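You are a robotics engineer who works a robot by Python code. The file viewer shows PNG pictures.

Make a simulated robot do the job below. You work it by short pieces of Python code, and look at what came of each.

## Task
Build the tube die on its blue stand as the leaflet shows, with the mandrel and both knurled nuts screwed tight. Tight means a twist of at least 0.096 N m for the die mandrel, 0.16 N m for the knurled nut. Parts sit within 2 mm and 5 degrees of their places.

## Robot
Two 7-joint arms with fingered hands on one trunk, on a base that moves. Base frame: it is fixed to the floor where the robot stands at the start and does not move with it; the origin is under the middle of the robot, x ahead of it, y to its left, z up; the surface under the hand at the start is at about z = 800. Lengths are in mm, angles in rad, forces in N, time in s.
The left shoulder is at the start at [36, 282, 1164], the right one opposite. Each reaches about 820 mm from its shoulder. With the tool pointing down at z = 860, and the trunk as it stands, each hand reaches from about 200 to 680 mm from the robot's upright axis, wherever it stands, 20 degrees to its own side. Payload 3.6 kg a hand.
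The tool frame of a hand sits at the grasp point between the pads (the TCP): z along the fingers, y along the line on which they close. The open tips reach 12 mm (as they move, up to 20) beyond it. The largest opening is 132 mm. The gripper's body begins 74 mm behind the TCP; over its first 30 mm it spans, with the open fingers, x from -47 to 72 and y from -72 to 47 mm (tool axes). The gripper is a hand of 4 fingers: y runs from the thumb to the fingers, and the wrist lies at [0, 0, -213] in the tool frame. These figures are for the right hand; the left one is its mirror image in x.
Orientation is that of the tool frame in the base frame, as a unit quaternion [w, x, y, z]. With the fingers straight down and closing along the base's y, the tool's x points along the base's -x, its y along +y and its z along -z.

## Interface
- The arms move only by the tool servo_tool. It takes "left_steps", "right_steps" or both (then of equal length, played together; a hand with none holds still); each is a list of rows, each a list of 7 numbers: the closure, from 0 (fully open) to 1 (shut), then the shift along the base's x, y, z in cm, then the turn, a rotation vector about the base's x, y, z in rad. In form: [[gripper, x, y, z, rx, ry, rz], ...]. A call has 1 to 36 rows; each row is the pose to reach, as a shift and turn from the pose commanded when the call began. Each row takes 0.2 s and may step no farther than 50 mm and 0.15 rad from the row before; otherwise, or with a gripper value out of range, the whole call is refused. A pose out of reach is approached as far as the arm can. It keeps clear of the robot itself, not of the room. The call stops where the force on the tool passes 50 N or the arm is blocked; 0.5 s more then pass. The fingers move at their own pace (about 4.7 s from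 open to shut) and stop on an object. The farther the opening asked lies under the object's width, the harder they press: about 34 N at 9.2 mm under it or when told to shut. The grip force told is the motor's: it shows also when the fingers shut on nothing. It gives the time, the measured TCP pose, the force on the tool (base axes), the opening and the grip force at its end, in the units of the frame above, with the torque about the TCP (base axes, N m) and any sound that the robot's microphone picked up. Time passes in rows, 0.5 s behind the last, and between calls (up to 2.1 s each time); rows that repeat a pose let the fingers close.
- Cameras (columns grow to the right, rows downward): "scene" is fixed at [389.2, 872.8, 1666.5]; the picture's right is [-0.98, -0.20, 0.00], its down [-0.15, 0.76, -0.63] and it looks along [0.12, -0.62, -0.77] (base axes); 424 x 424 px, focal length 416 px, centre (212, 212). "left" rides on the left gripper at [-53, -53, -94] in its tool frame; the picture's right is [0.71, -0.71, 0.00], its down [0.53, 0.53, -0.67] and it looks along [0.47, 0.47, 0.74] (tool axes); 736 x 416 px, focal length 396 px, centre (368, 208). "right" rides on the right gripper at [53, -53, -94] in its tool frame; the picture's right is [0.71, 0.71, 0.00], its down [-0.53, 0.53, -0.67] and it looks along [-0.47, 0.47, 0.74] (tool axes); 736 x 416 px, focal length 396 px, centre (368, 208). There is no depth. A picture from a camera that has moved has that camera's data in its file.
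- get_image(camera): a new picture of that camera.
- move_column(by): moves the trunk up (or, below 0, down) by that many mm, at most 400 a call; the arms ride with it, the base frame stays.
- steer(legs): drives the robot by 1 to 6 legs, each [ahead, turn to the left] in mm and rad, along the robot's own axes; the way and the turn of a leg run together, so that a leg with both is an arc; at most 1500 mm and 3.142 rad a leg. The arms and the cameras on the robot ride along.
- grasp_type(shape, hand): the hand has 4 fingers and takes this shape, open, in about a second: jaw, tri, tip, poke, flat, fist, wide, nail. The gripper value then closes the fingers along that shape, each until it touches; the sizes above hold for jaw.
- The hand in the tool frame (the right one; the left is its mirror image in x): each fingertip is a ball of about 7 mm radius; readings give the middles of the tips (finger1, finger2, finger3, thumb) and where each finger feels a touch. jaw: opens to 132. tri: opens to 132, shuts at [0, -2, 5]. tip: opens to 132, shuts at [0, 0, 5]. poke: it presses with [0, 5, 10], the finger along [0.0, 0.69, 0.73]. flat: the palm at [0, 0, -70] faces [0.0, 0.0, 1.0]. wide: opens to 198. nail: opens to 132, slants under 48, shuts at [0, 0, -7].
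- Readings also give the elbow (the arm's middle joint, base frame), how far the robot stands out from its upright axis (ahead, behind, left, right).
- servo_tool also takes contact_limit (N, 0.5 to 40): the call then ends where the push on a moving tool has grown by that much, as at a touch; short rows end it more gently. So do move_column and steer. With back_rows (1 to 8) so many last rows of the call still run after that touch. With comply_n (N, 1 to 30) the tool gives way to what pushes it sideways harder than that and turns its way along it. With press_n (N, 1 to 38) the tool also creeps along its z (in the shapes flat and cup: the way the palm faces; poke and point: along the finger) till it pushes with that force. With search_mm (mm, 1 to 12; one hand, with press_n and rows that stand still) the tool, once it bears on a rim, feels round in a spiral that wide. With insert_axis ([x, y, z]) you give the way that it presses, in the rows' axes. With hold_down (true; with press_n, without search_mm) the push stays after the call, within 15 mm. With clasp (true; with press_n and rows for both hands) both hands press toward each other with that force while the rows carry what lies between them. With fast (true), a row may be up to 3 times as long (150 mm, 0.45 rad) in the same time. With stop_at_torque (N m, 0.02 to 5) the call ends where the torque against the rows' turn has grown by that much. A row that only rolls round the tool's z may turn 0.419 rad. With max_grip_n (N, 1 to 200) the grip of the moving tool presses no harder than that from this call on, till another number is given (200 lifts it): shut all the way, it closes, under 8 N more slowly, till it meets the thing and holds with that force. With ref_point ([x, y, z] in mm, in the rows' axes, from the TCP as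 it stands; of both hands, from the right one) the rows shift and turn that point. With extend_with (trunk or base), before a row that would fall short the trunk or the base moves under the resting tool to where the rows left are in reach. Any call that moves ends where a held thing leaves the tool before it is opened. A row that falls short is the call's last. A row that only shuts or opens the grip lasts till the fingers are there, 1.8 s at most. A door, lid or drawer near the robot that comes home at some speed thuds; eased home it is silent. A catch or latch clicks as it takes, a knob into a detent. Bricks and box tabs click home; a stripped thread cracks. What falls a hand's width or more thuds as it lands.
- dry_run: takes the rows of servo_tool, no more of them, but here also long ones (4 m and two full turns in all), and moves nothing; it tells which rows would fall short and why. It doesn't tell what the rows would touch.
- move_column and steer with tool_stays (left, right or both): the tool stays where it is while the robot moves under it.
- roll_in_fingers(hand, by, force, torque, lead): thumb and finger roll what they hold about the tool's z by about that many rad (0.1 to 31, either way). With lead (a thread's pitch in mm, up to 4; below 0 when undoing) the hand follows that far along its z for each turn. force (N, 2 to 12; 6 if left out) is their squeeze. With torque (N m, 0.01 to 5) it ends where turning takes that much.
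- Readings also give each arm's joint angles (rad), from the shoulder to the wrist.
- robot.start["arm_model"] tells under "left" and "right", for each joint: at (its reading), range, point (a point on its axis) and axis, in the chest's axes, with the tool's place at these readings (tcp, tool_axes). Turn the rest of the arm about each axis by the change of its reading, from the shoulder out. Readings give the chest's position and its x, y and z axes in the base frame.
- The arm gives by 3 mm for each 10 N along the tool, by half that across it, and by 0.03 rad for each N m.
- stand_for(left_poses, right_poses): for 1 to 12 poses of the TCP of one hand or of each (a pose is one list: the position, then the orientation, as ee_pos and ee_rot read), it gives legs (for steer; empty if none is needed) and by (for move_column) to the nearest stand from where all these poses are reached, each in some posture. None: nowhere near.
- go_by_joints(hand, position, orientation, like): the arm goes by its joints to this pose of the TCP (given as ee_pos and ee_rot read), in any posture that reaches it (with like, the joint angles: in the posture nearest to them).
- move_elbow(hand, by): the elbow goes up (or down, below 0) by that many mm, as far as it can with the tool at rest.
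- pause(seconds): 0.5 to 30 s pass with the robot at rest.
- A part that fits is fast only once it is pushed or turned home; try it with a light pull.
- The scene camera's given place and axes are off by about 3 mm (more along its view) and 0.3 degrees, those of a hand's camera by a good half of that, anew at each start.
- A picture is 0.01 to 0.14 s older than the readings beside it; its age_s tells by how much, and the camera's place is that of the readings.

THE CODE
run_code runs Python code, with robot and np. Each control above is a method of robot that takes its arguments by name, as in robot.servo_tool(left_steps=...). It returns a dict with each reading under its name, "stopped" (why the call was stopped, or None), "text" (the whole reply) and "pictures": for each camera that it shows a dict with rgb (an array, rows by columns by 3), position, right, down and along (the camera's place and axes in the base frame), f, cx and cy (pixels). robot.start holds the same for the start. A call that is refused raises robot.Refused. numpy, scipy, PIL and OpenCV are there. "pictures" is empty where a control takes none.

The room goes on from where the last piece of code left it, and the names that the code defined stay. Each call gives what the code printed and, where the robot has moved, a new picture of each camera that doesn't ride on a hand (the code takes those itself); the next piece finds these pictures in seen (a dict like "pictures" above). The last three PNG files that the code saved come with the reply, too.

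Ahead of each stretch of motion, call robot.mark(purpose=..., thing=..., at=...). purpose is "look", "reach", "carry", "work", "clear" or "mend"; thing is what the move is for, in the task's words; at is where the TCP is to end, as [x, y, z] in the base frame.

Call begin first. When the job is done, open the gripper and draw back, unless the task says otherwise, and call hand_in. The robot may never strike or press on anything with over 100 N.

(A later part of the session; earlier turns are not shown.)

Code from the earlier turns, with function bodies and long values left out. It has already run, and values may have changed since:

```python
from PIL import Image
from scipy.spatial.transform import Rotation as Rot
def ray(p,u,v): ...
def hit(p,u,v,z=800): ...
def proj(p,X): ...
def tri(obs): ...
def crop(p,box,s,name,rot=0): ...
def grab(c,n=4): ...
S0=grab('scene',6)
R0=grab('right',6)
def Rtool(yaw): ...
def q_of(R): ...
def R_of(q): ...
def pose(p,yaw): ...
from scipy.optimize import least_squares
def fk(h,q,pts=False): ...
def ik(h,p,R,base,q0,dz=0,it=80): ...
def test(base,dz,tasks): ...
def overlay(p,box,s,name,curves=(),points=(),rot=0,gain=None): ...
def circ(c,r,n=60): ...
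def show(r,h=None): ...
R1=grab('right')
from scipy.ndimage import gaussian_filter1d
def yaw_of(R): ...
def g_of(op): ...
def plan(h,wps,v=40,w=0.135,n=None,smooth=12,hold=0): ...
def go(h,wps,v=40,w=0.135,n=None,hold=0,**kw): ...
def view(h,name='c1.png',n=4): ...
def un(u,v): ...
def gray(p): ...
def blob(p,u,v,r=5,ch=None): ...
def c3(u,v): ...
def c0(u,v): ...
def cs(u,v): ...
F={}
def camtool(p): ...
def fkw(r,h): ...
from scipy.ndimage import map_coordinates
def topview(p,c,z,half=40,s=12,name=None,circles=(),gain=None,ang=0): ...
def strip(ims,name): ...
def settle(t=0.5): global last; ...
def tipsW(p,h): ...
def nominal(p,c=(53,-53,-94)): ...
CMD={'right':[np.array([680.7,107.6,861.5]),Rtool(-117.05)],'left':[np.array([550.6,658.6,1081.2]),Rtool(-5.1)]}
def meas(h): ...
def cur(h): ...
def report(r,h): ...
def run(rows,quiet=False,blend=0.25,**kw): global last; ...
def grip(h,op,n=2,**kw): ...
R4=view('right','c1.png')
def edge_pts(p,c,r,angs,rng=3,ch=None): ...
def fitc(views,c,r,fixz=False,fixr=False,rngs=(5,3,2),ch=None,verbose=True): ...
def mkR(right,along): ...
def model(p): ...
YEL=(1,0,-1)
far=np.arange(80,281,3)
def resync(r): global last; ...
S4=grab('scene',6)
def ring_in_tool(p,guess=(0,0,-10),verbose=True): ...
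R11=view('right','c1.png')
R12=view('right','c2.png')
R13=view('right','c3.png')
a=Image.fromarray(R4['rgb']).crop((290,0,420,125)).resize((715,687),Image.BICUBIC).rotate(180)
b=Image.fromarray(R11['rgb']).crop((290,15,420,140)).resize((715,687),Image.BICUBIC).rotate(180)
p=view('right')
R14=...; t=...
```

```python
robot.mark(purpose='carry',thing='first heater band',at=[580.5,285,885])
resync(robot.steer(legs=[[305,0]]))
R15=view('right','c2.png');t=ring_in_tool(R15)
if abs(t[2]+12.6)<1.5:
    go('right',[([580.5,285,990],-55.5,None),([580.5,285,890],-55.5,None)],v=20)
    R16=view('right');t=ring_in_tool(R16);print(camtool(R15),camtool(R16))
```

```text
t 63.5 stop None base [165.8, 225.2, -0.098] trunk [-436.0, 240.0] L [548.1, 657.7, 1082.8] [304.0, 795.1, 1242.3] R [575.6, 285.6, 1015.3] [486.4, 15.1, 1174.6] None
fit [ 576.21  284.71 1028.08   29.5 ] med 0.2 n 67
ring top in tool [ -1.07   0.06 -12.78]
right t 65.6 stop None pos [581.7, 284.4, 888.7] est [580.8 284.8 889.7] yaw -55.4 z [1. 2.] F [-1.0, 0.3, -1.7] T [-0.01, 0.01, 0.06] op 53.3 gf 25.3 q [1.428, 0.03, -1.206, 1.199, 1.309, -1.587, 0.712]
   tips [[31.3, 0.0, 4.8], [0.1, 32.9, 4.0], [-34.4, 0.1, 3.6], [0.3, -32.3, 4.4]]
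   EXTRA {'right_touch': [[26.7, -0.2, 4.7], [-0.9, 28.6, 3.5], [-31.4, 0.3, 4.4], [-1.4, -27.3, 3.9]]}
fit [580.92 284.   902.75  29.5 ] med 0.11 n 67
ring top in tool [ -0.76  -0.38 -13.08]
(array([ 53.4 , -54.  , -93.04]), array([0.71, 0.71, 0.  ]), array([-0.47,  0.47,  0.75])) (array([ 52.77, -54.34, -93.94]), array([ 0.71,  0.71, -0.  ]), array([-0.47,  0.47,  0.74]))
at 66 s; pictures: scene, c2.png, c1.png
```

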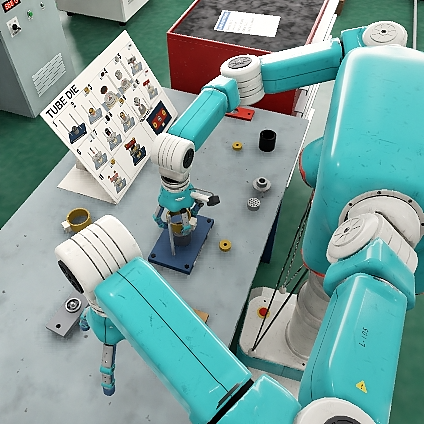

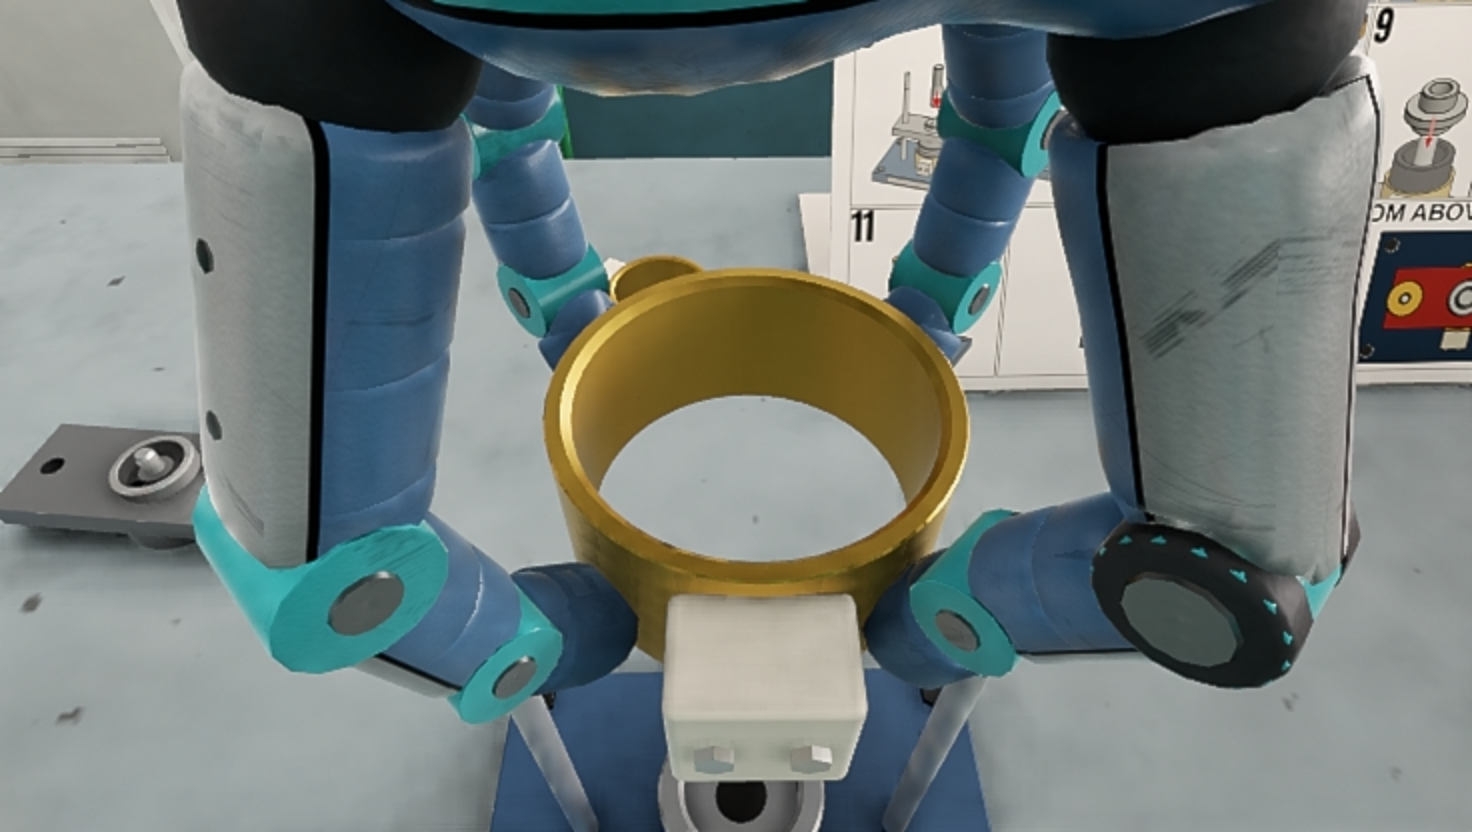

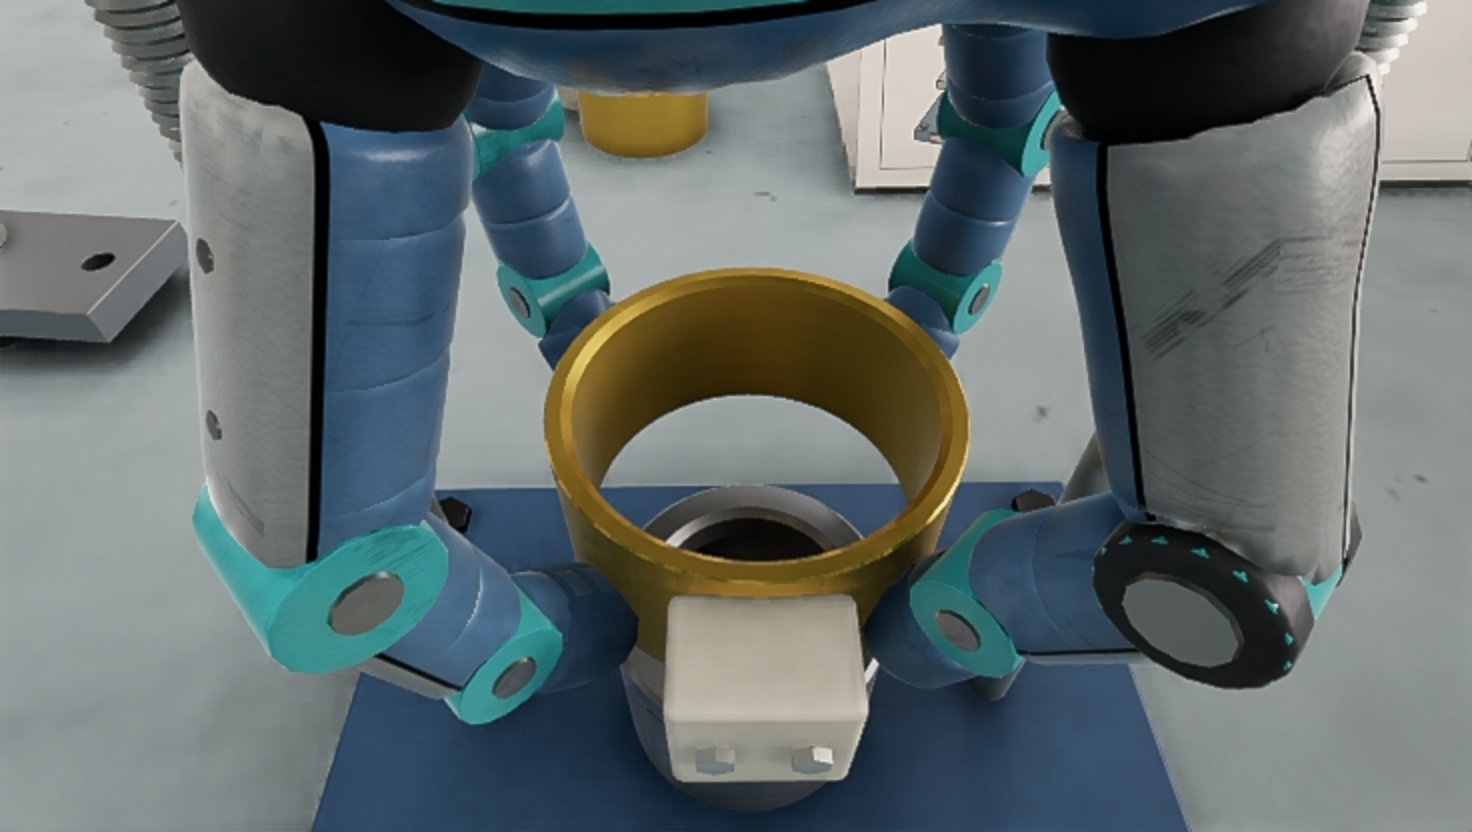

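```python
ST=dict(x=580.5,y=285.,ang=-9.3,zp=810.,ha=55.,hb=85.,ba=45.,bb=75.,zb=813.,rb=25.,zt=850.,zh=843.,rod=52.5,zr=962.)
def sw(S,a,b,z):
    c,s=np.cos(np.radians(S['ang'])),np.sin(np.radians(S['ang']));a,b,z=np.broadcast_arrays(a,b,z)
    return np.stack([S['x']+a*c-b*s,S['y']+a*s+b*c,z+0.],-1)
def samp(p,Q): return np.stack([map_coordinates(p['rgb'][...,k].astype(float),[Q[...,1]-.5,Q[...,0]-.5],order=1,mode='nearest') for k in range(3)],-1)
def plate_pts(S):
    t=np.linspace(-.93,.93,30);o=np.ones(30);X=[];N=[];T=[]
    for a,b,na,nb in ((o,t,1,0),(-o,t,-1,0),(t,o,0,1),(t,-o,0,-1)):
        x=sw(S,a*S['ha'],b*S['hb'],S['zp']);X.append(x)
        N.append(sw(S,a*S['ha']+na,b*S['hb']+nb,S['zp'])-x);T.append(sw(S,a*S['ha']-nb,b*S['hb']+na,S['zp'])-x)
    return np.vstack(X),np.vstack(N),np.vstack(T)
def boss_pts(S):
    t=np.radians(np.arange(0,360,4));N=np.c_[np.cos(t),np.sin(t),0*t]
    return np.array([S['x'],S['y'],S['zt']])+S['rb']*N,N,np.c_[-np.sin(t),np.cos(t),0*t]
def find_edges(p,X,N,T,rng,test):
    uv=proj(p,X);tg=proj(p,X+.01*T)-uv;ou=proj(p,X+.01*N)-uv
    nn=np.c_[tg[:,1],-tg[:,0]];nn/=np.linalg.norm(nn,axis=1)[:,None];nn*=np.sign((nn*ou).sum(1))[:,None]
    s=np.arange(-rng-1.5,rng+1.51,.1);Q=uv[:,None]+s[None,:,None]*nn[:,None]
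    G=np.linalg.norm(gaussian_filter1d(samp(p,Q),5,axis=1,order=1,mode='nearest')[:,15:-15],axis=2);Q=Q[:,15:-15]
    G=G*test(samp(p,Q-2.5*nn[:,None]),samp(p,Q+2.5*nn[:,None]))
    i=G.argmax(1);q=Q[np.arange(len(i)),i]
    ok=(i>1)&(i<G.shape[1]-2)&(G.max(1)>.8)&(uv[:,1]>4)&(uv[:,1]<412)&(uv[:,0]>4)&(uv[:,0]<732)&(((X-p['position'])*N).sum(1)>0)
    return np.where(ok)[0],q[ok],nn[ok]
isblue=lambda c:(c[...,2]>1.45*c[...,0])&(c[...,2]>1.12*c[...,1])
isgrey=lambda c:(c.max(-1)<1.25*c.min(-1))&(c.min(-1)>45)
tplate=lambda i,o:isblue(i)&isgrey(o)
tboss=lambda i,o:isgrey(i)&isblue(o)
def perturb(p,d,cal=None):
    q=dict(p);e,R=p['ee'];q['ee']=(e+d[:3],Rot.from_rotvec(d[3:6]/1000)*R);q=model(q)
    if cal is not None:
        e,R=q['ee'];dR=Rot.from_rotvec(R.apply(cal/1000))
        q['position']=e+dR.apply(q['position']-e)
        for k in ('right','down','along'): q[k]=dR.apply(q[k])
    return q
def featX(S,k):
    return {'b1':sw(S,-S['ba'],-S['bb'],S['zb']),'b2':sw(S,S['ba'],-S['bb'],S['zb']),'b3':sw(S,-S['ba'],S['bb'],S['zb']),'b4':sw(S,S['ba'],S['bb'],S['zb']),'hole':sw(S,0,0,S['zh']),'rod1':sw(S,0,-S['rod'],S['zr']),'rod2':sw(S,0,S['rod'],S['zr'])}[k]
V=[R0,R1,R14,R15,R16]
PT=[(0,k,F[k][1][1:]) for k in ['b1','b2','b3','b4','hole','rod1','rod2']]+[(1,k,F[k][0][1:]) for k in ['b1','b2','b3','b4','hole','rod1','rod2']]
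PT+=[(2,'b2',blob(R14,*un(809,227),7,2)),(3,'hole',un(741,796.5))]
def bundle(V,PT,S,boss=None):
    keys=list(S);n=len(keys);x=np.r_[[S[k] for k in keys],np.zeros(3+6*len(V))]
    def unpack(x): return dict(zip(keys,x[:n])),[perturb(p,x[n+3+6*i:n+9+6*i],x[n:n+3]) for i,p in enumerate(V)]
    for rng in (9,4,2):
        S,C=unpack(x)
        E=[(i,f,find_edges(c,*f(S),rng,t)) for i,c in enumerate(C) for f,t in ((plate_pts,tplate),(boss_pts,tboss)) if f is plate_pts or boss is None or i in boss]
        def res(x):
            S,C=unpack(x);XX={plate_pts:plate_pts(S)[0],boss_pts:boss_pts(S)[0]}
            e=np.concatenate([((proj(C[i],XX[f][j])-q)*nn).sum(1) for i,f,(j,q,nn) in E])
            e=np.sign(e)*np.sqrt(np.log1p((e/(rng/5))**2))*.6
            pp=np.concatenate([(proj(C[i],featX(S,k))-uv)/.5 for i,k,uv in PT])
            pr=(x[n+3:].reshape(-1,6)/[1,1,1,3,3,3]).ravel()
            return np.r_[e,pp,pr,x[n:n+3]/4]
        s=least_squares(res,x);x=s.x
    S,C=unpack(x);print({k:round(v,2) for k,v in S.items()});print('cal',x[n:n+3]);print(x[n+3:].reshape(-1,6));print([len(e[2][0]) for e in E])
    return S,C,x[n:]
S_,C_,xx=bundle(V,PT,ST)
overlay(C_[4],(130,0,600,300),3,'c1.png',[plate_pts(S_)[0],boss_pts(S_)[0],circ([S_['x'],S_['y'],S_['zp']],25)],[featX(S_,'b2'),featX(S_,'b4')],rot=180)
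overlay(C_[1],(245,0,435,235),5,'c2.png',[plate_pts(S_)[0],boss_pts(S_)[0],circ([S_['x'],S_['y'],S_['zp']],25)],[featX(S_,k) for k in ['b1','b2','hole','rod1','rod2']],rot=180)
m=C_[4]
xt=fitc([(m,far)],[581,284,903],29.5,fixr=True,ch=YEL,rngs=(10,4,2))
xb=fitc([(m,np.arange(110,251,3))],xt[:3]-[0,0,26.5],25.8,fixr=True,ch=(-1,0,1),rngs=(8,4,2))
xi=fitc([(m,np.arange(-50,51,3))],xt[:3]-[0,0,1.2],25.8,fixr=True,ch=(-1,0,1),rngs=(4,2))
```

```text
{'x': np.float64(576.93), 'y': np.float64(285.19), 'ang': np.float64(-9.4), 'zp': np.float64(815.34), 'ha': np.float64(55.03), 'hb': np.float64(84.99), 'ba': np.float64(44.14), 'bb': np.float64(74.26), 'zb': np.float64(817.57), 'rb': np.float64(25.17), 'zt': np.float64(855.43), 'zh': np.float64(847.99), 'rod': np.float64(52.1), 'zr': np.float64(965.61)}
cal [ 1.02 -2.94 -1.12]
[[-0.67  0.01 -0.13 -1.17  1.69  2.05]
 [-0.35  0.75 -0.48  1.69  1.04  1.33]
 [ 0.24 -0.77  0.71 -1.18 -2.65 -2.42]
 [ 0.17 -0.06  0.28 -3.03  1.48 -0.05]
 [ 0.61  0.07 -0.38 -0.09 -0.56 -0.29]]
[48, 19, 54, 49, 29, 0, 24, 17, 39, 18]
fit [581.68 284.   902.29  29.5 ] med 0.11 n 67
fit [582.03 284.13 875.78  25.8 ] med 0.1 n 47
fit [580.82 283.95 902.45  25.8 ] med 0.12 n 34
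at 66 s; pictures: c1.png, c2.png
```

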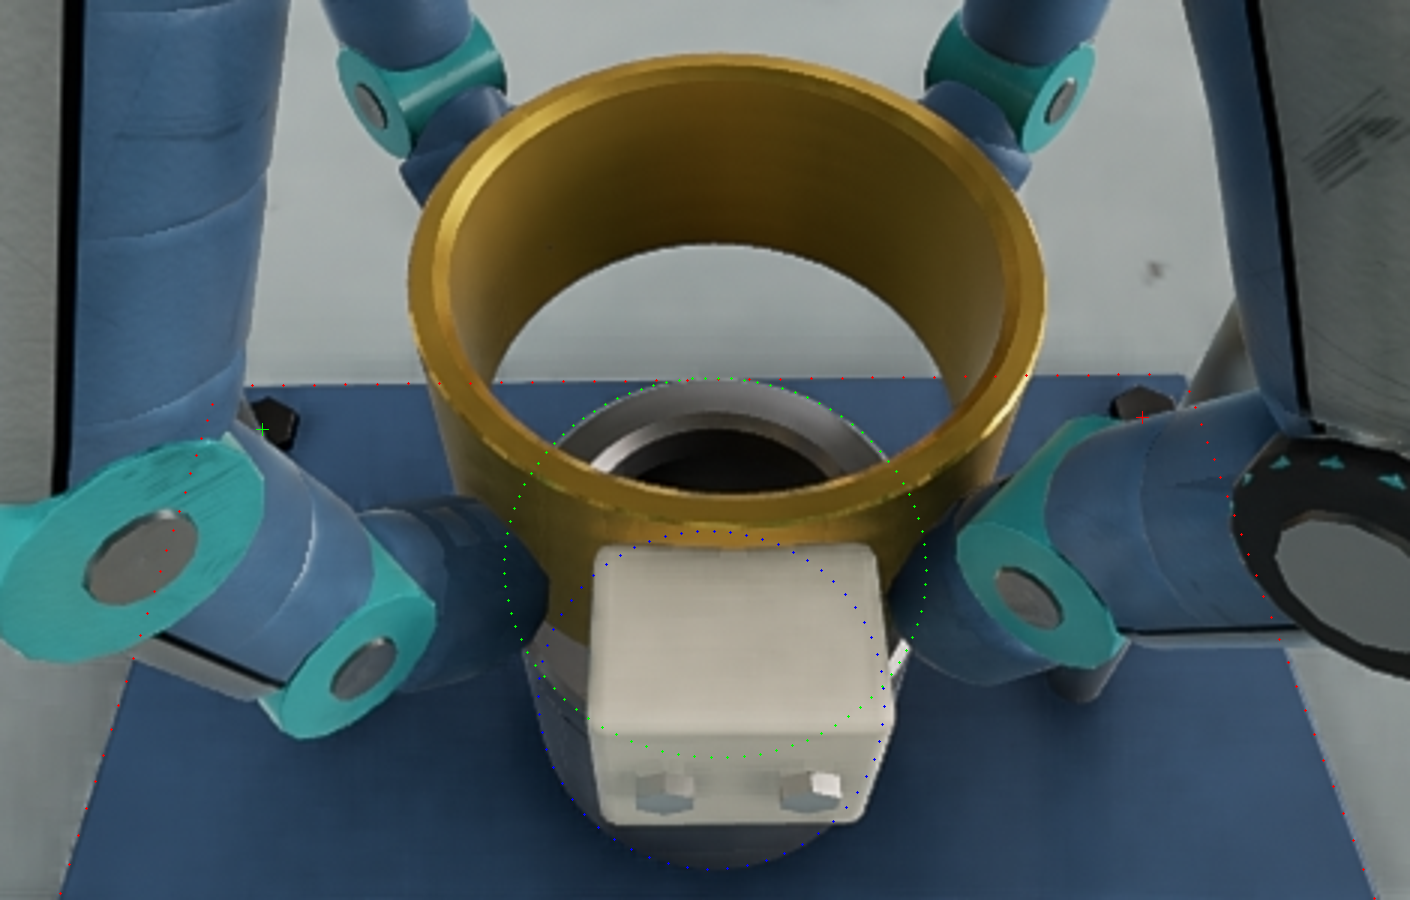

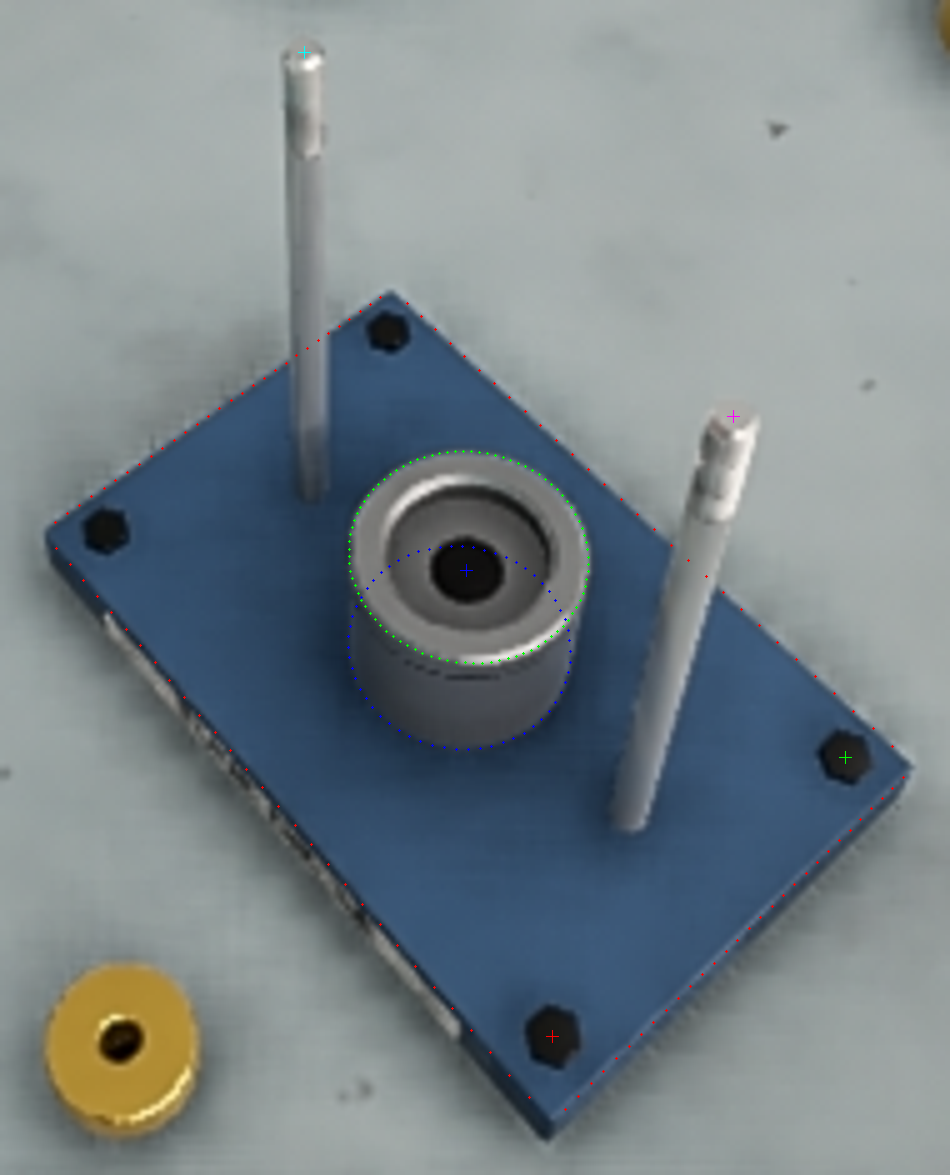

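```python
ST={k:float(v) for k,v in S_.items()}
def localize(p,rngs=(9,4,2),use=(0,1),verbose=True):
    x=np.zeros(6);fs=[((plate_pts,tplate),(boss_pts,tboss))[i] for i in use]
    for rng in rngs:
        c=perturb(p,x);E=[(f(ST)[0],find_edges(c,*f(ST),rng,t)) for f,t in fs]
        def res(x):
            c=perturb(p,x);e=np.concatenate([((proj(c,X[j])-q)*nn).sum(1) for X,(j,q,nn) in E])
            return np.r_[np.sign(e)*np.sqrt(np.log1p((e/(rng/5))**2))*.6,x/[1.5,1.5,1.2,3,3,3]]
        x=least_squares(res,x).x
    if verbose: print('loc',x,[len(e[1][0]) for e in E])
    return perturb(p,x),x
def ringfit(m,g):
    xt=fitc([(m,far)],g,29.5,fixr=True,ch=YEL,rngs=(10,4,2))
    xb=fitc([(m,np.arange(110,251,3))],xt[:3]-[0,0,26.5],25.8,fixr=True,ch=(-1,0,1),rngs=(8,4,2));return xt,xb
t=CMD['right'][0]+[-4.7,1.0,0];t[2]=874
robot.mark(purpose='carry',thing='first heater band',at=[t[0],t[1],830])
go('right',[(t,-54.9,None)],v=7)
R17=view('right');m,x=localize(R17);ringfit(m,t+[0,0,13])
overlay(m,(130,0,600,300),3,'c1.png',[plate_pts(ST)[0],boss_pts(ST)[0],circ([ST['x'],ST['y'],ST['zp']],25)],rot=180)
```

```text
right t 66.9 stop None pos [575.5, 286.2, 873.9] est [575.9 285.9 874. ] yaw -54.9 z [3. 1.] F [0.0, 0.0, -1.6] T [-0.01, 0.01, 0.0] op 53.3 gf 25.4 q [1.4, 0.023, -1.227, 1.208, 1.288, -1.567, 0.714]
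   tips [[31.3, 0.0, 4.8], [0.1, 32.9, 4.0], [-34.4, 0.1, 3.6], [0.3, -32.3, 4.4]]
   EXTRA {'right_touch': [[27.1, 0.1, 5.6], [-1.0, 28.9, 4.8], [-30.9, 0.5, 4.0], [-1.1, -28.2, 4.0]]}
loc [-0.5  -0.25 -0.37 -3.55 -2.17  0.34] [26, 17]
fit [575.83 284.75 886.55  29.5 ] med 0.12 n 67
fit [577.01 284.73 859.18  25.8 ] med 0.11 n 47
at 67 s; pictures: scene, c1.png
```

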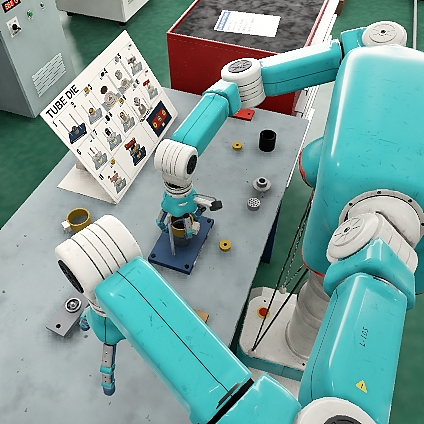

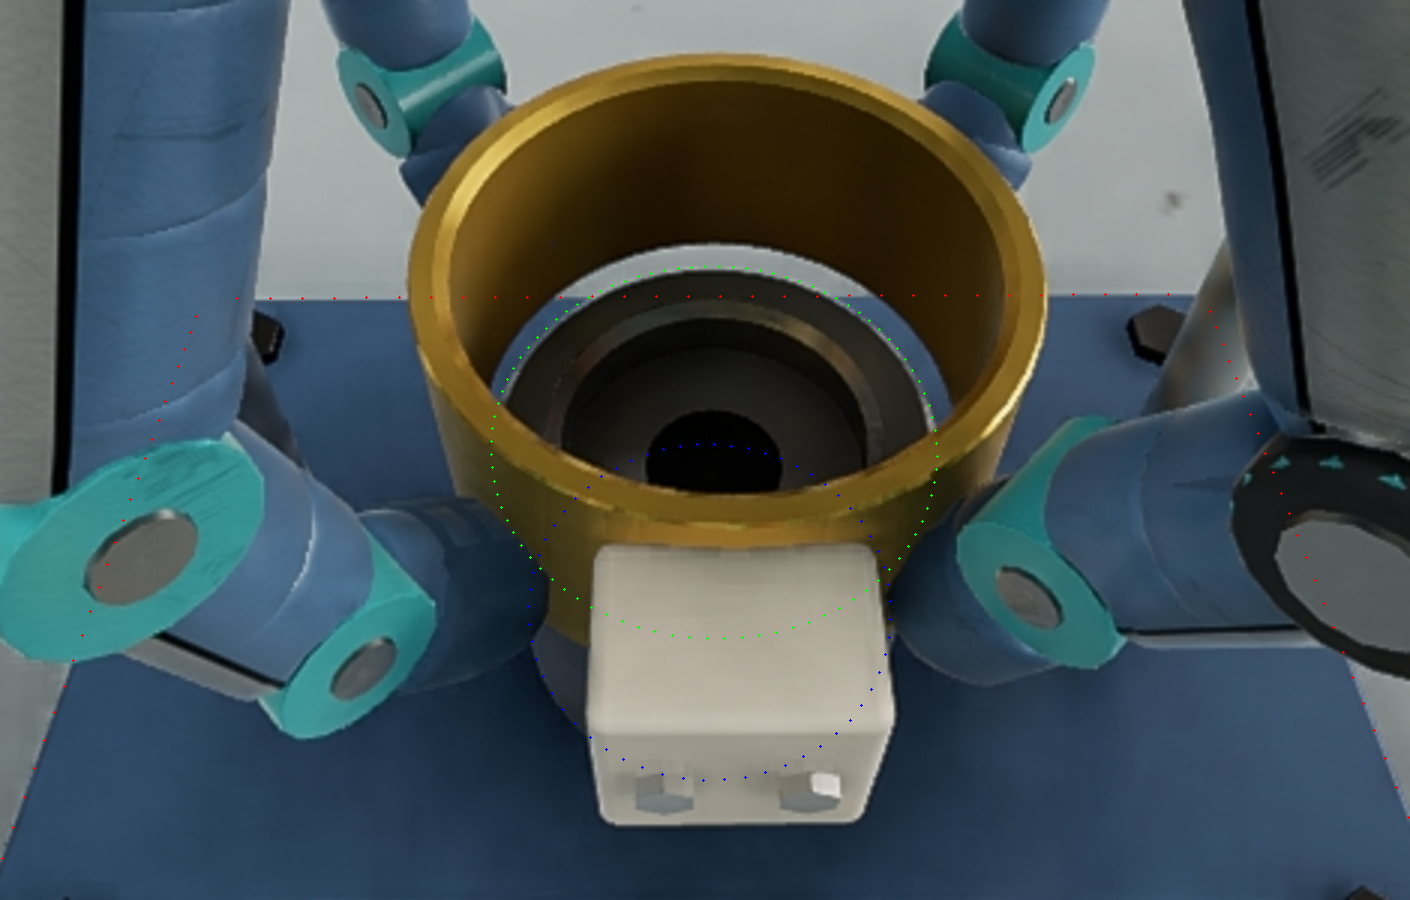

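```python
t=CMD['right'][0]+[0.4,0.45,0]
go('right',[([t[0],t[1],870],None,None),([t[0],t[1],829],None,None)],v=5,contact_limit=7)
R18=view('right');m,x=localize(R18,use=(0,));ringfit(m,CMD['right'][0]+[0,0,13])
```

```text
right t 69.6 stop None pos [577.3, 287.1, 830.0] est [576.6 286.6 829.2] yaw -54.9 z [0. 0.] F [1.0, 0.4, 2.8] T [-0.05, 0.06, 0.03] op 53.1 gf 25.1 q [1.349, -0.01, -1.293, 1.136, 1.258, -1.485, 0.682]
   tips [[31.3, 0.0, 4.8], [0.1, 32.9, 4.0], [-34.4, 0.1, 3.6], [0.0, -30.8, 4.8]]
   EXTRA {'right_touch': [[26.7, 0.5, 4.9], [-1.0, 30.0, 4.6], [-31.6, 0.9, 4.0], [-0.9, -27.1, 2.5]]}
loc [-0.06 -0.8   0.53 -1.13  0.21  0.77] [23]
fit [576.99 284.9  843.22  29.5 ] med 0.08 n 16
numpy/_core/fromnumeric.py:3860: RuntimeWarning: Mean of empty slice.
  return _methods._mean(a, axis=axis, dtype=dtype,
numpy/_core/_methods.py:144: RuntimeWarning: invalid value encountered in scalar divide
  ret = ret.dtype.type(ret / rcount)
fit [576.99 284.9  816.72  25.8 ] med nan n 0
at 70 s; pictures: scene, c1.png
```

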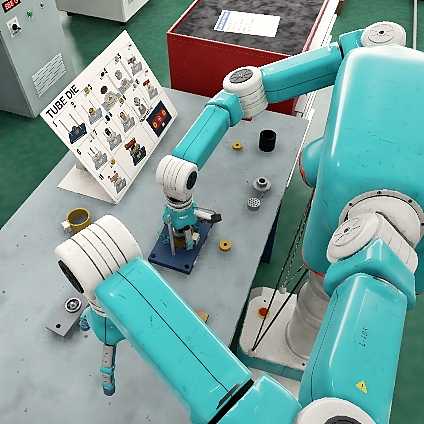

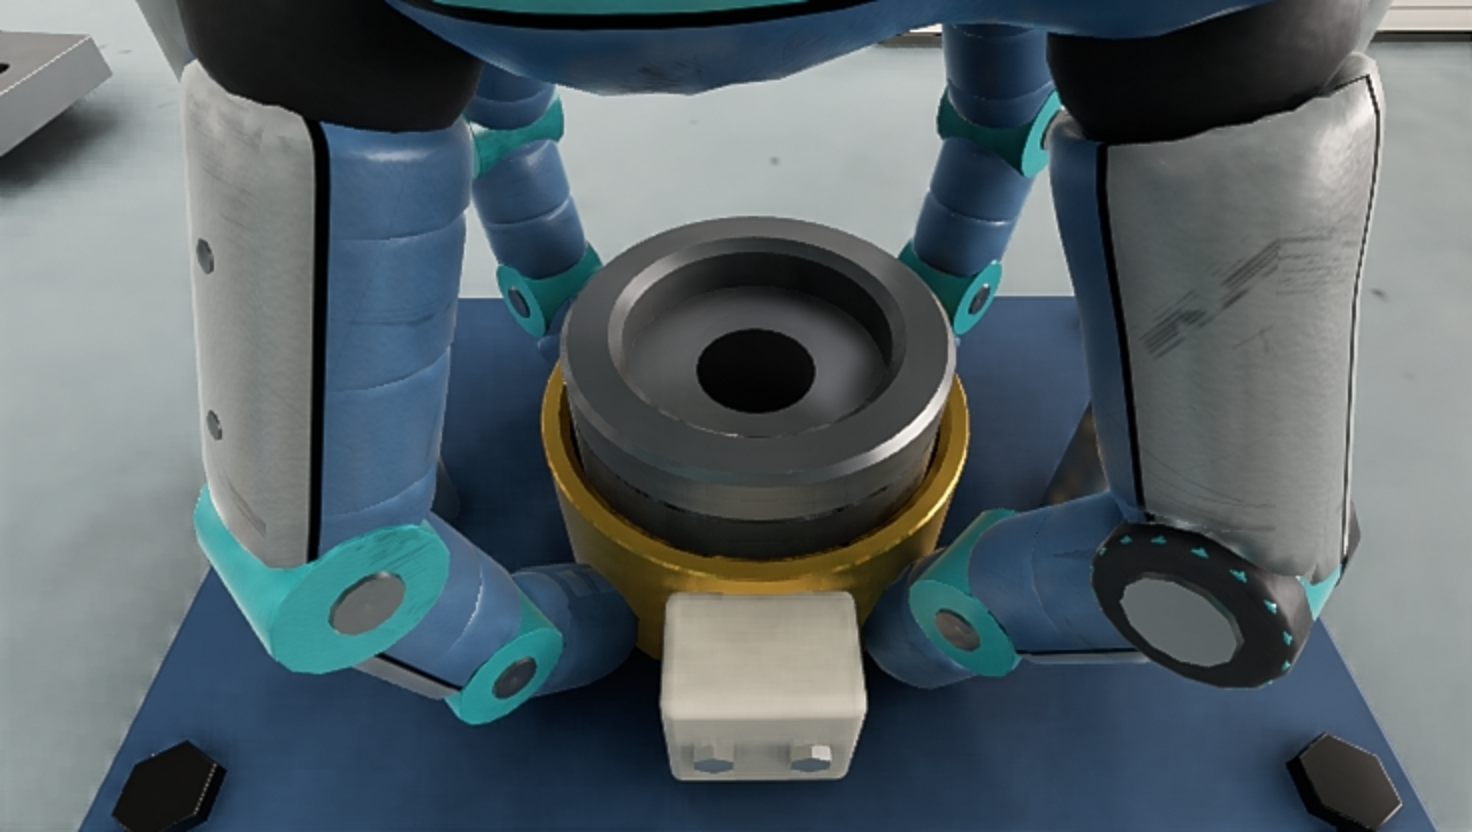

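```python
m,x=localize(R18,use=(0,))
c=[ST['x'],ST['y']]
fitc([(m,np.arange(130,231,3))],c+[855],24.5,fixz=True,ch=(-1,-1,-1))
fitc([(m,None)],c+[847.5],8,fixz=True,ch=(-1,-1,-1))
topview(m,c,855.3,32,16,'c1.png',circles=[18,20,24,25],gain=.7,ang=-9.4)
# screen, mandrel, breaker
C1,C14=C_[1],C_[2]
print('screen',tri([(C1,*un(403,423)),(C14,*un(137,397))]),tri([(C1,*un(403,423)),(C14,*un(137,397)),(S0,30+1009/7,260+647/7)]))
print('mandrel top',tri([(C1,*un(427,430)),(S0,30+1095/7,260+357/7)]))
print('S offset',hit(S0,*F['hole'][2][1:],848)-[ST['x'],ST['y'],848])
print('perf',hit(C14,*un(1049,442),818),hit(S4,761/3,608/3,818),'nutA',tri([(C1,*F['nutA'][0][1:]),(C14,*un(725,406))]))
strip([topview(q,[522,585],822,60,4,circles=[18],ang=-9.4) for q in (C1,C14,S0)],'c2.png')
crop(R14,(625,170,725,245),12,'c3.png',180)
```

```text
loc [-0.06 -0.8   0.53 -1.13  0.21  0.77] [23]
fit [578.37 284.57 855.    24.48] med 0.1 n 34
fit [577.75 284.7  847.5    8.13] med 0.1 n 120
screen (array([522.95, 573.65, 819.47]), [array([0.2, 0.3]), array([-0.4, -0.2])]) (array([525.99, 575.97, 817.04]), [array([-1.3,  1.2]), array([-0.3, -0. ]), array([1. , 0.4])])
mandrel top (array([514.39, 505.94, 871.42]), [array([-1.4,  1.1]), array([0.9, 0.4])])
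S offset [5.67 3.85 0.  ]
perf [413.32 134.37 818.  ] [421.29 139.5  818.  ] nutA (array([466.28, 283.54, 816.41]), [array([0.1, 0.2]), array([-0.2, -0.1])])
at 70 s; pictures: c1.png, c2.png, c3.png
```

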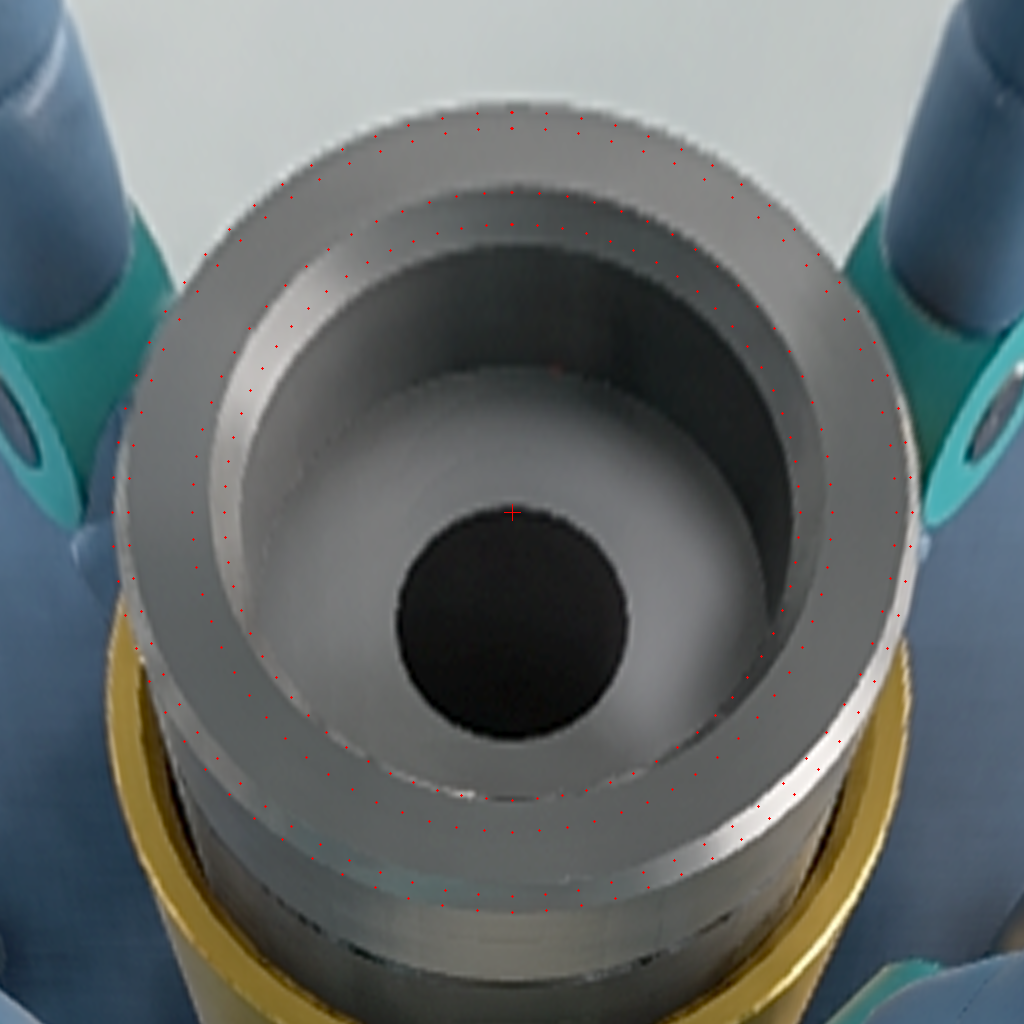

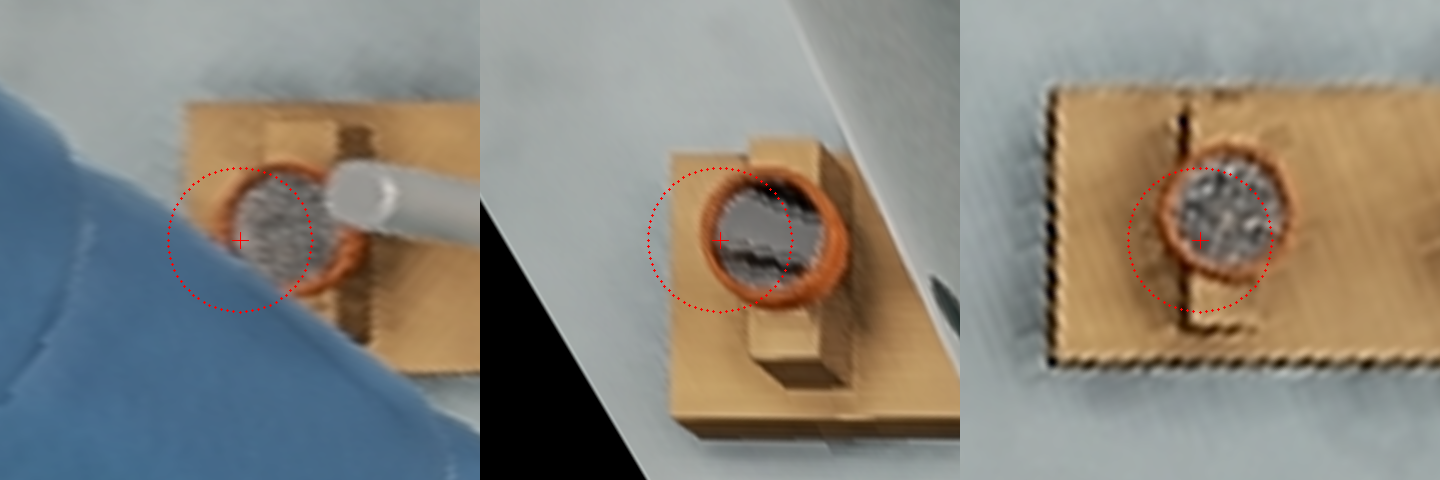

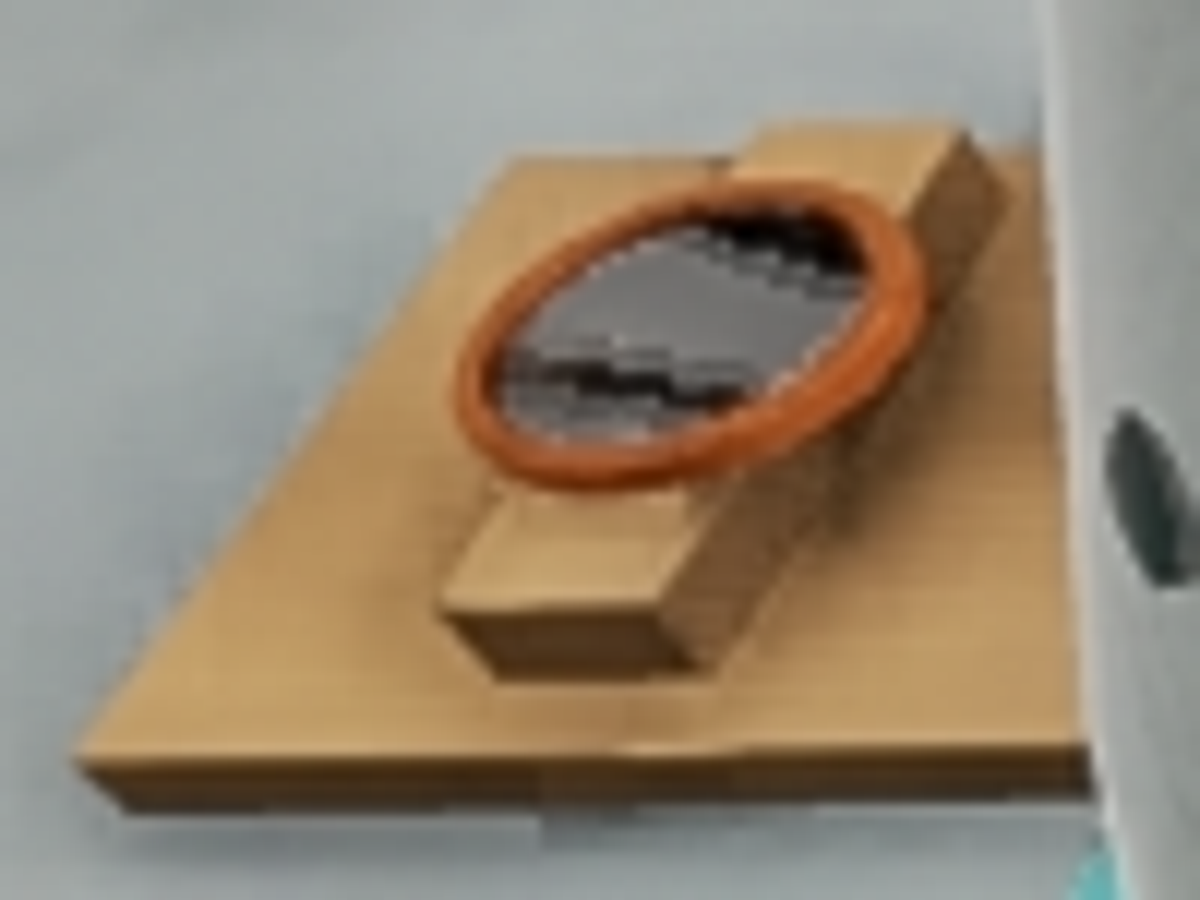

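```python
def both(L,Rr):
    n=max(len(L),len(Rr));return {'left':L+[L[-1]]*(n-len(L)),'right':Rr+[Rr[-1]]*(n-len(Rr))}
robot.mark(purpose='clear',thing='first heater band',at=[576.6,286,990])
grip('right',74,1)
R19=view('right','c3.png')
e=CMD['right'][0]
Rr=plan('right',[([e[0],e[1],1000],None,74),([470,190,990],None,56),([413.5,134.5,850],-54.9,56)],v=[28,38,32])
L=plan('left',[([524,580,930],35.6,56),([523,573.6,852],35.6,56)],v=[30,22],n=len(Rr))
rows=both(L,Rr);d=robot.dry_run(left_steps=rows['left'],right_steps=rows['right']);print(len(Rr),d['text']);print(np.array(Rr)[:9,1:4])
```

```text
right t 71.2 stop None pos [577.5, 286.9, 829.9] est [576.6 286.6 829.2] yaw -54.9 z [3. 1.] F [0.0, 1.0, -0.2] T [0.0, 0.0, -0.03] op 73.0 gf 0.1 q [1.349, -0.01, -1.293, 1.138, 1.258, -1.484, 0.682]
   tips [[43.0, 0.3, 5.8], [0.2, 44.5, 4.8], [-44.2, 0.3, 5.3], [0.5, -43.2, 5.0]]
   EXTRA {'left_mean force': [-0.02, -0.11, 0.1], 'right_mean force': [0.55, 0.09, 0.46]}
17 every row is in reach
left fingertips at the last pose, as now bent (base frame): [[583.0, 615.0, 848.0], [481.0, 632.0, 848.0], [464.0, 530.0, 848.0], [566.0, 514.0, 848.0]]
right fingertips at the last pose, as now bent (base frame): [[388.0, 169.0, 845.0], [449.0, 160.0, 845.0], [438.0, 98.0, 845.0], [377.0, 110.0, 845.0]]
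[[ 0.    0.    1.32]
 [ 0.    0.    3.97]
 [ 0.    0.    6.61]
 [ 0.    0.    9.25]
 [-0.   -0.   11.9 ]
 [-0.02 -0.02 14.52]
 [-0.62 -0.56 16.51]
 [-2.78 -2.52 16.8 ]
 [-5.42 -4.91 16.57]]
at 71 s; pictures: scene, c3.png
```

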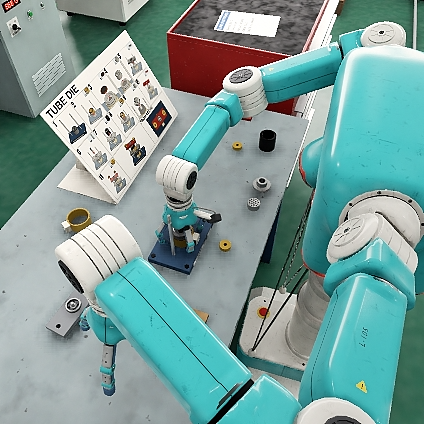

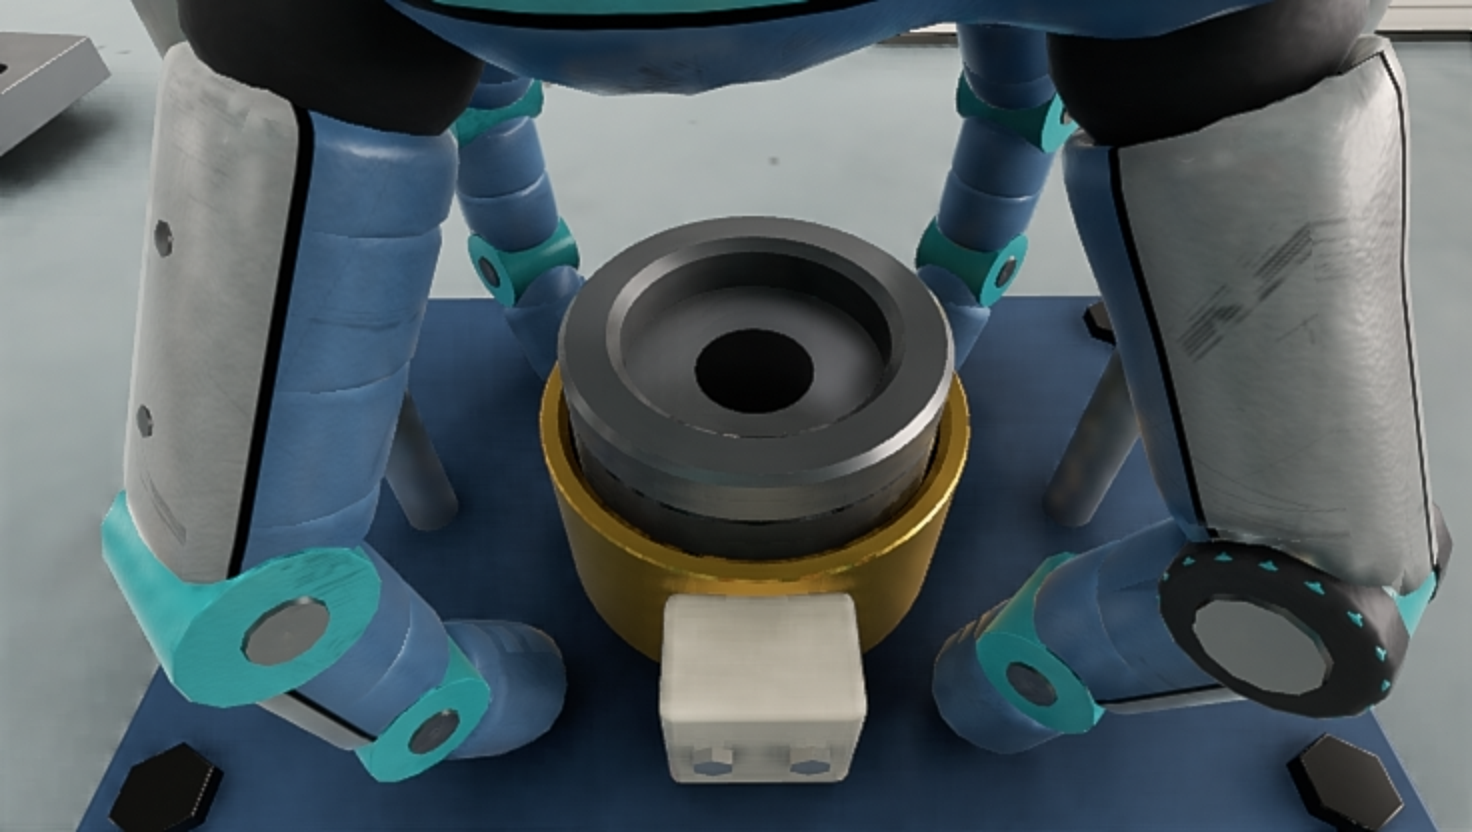

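```python
robot.mark(purpose='reach',thing='screen (left hand) and breaker plate (right hand)',at=[523,573.6,852])
run(rows)
L2=view('left','c1.png');R20=view('right','c2.png');print(camtool(L2),camtool(R20))
```

```text
left t 75.1 stop None pos [525.0, 573.5, 850.7] est [523.5 573.6 851.7] yaw 35.6 z [0. 0.] F [-0.4, 0.3, 0.0] T [-0.02, -0.01, 0.01] op 56.2 gf 0.1 q [0.469, 1.398, -0.698, 2.201, -1.84, 1.433, 0.014]
   tips [[-34.3, 0.9, 4.5], [1.2, 33.6, 4.8], [34.8, 0.6, 4.8], [-0.4, -35.1, 5.3]]
right t 75.1 stop None pos [413.4, 134.5, 851.8] est [413.5 134.5 850.4] yaw -54.9 z [3. 1.] F [0.8, -0.3, 0.7] T [-0.01, 0.01, 0.03] op 56.2 gf 0.1 q [1.204, 0.515, -1.408, 2.227, 1.192, -1.576, 1.229]
   tips [[34.6, 0.3, 5.2], [-0.2, 33.9, 4.9], [-35.3, 0.1, 5.0], [-0.1, -34.6, 5.3]]
(array([-54.77, -54.57, -93.62]), array([ 0.71, -0.71,  0.  ]), array([0.47, 0.47, 0.74])) (array([ 52.75, -53.64, -91.8 ]), array([ 0.71,  0.71, -0.  ]), array([-0.47,  0.47,  0.74]))
at 75 s; pictures: scene, c1.png, c2.png
```

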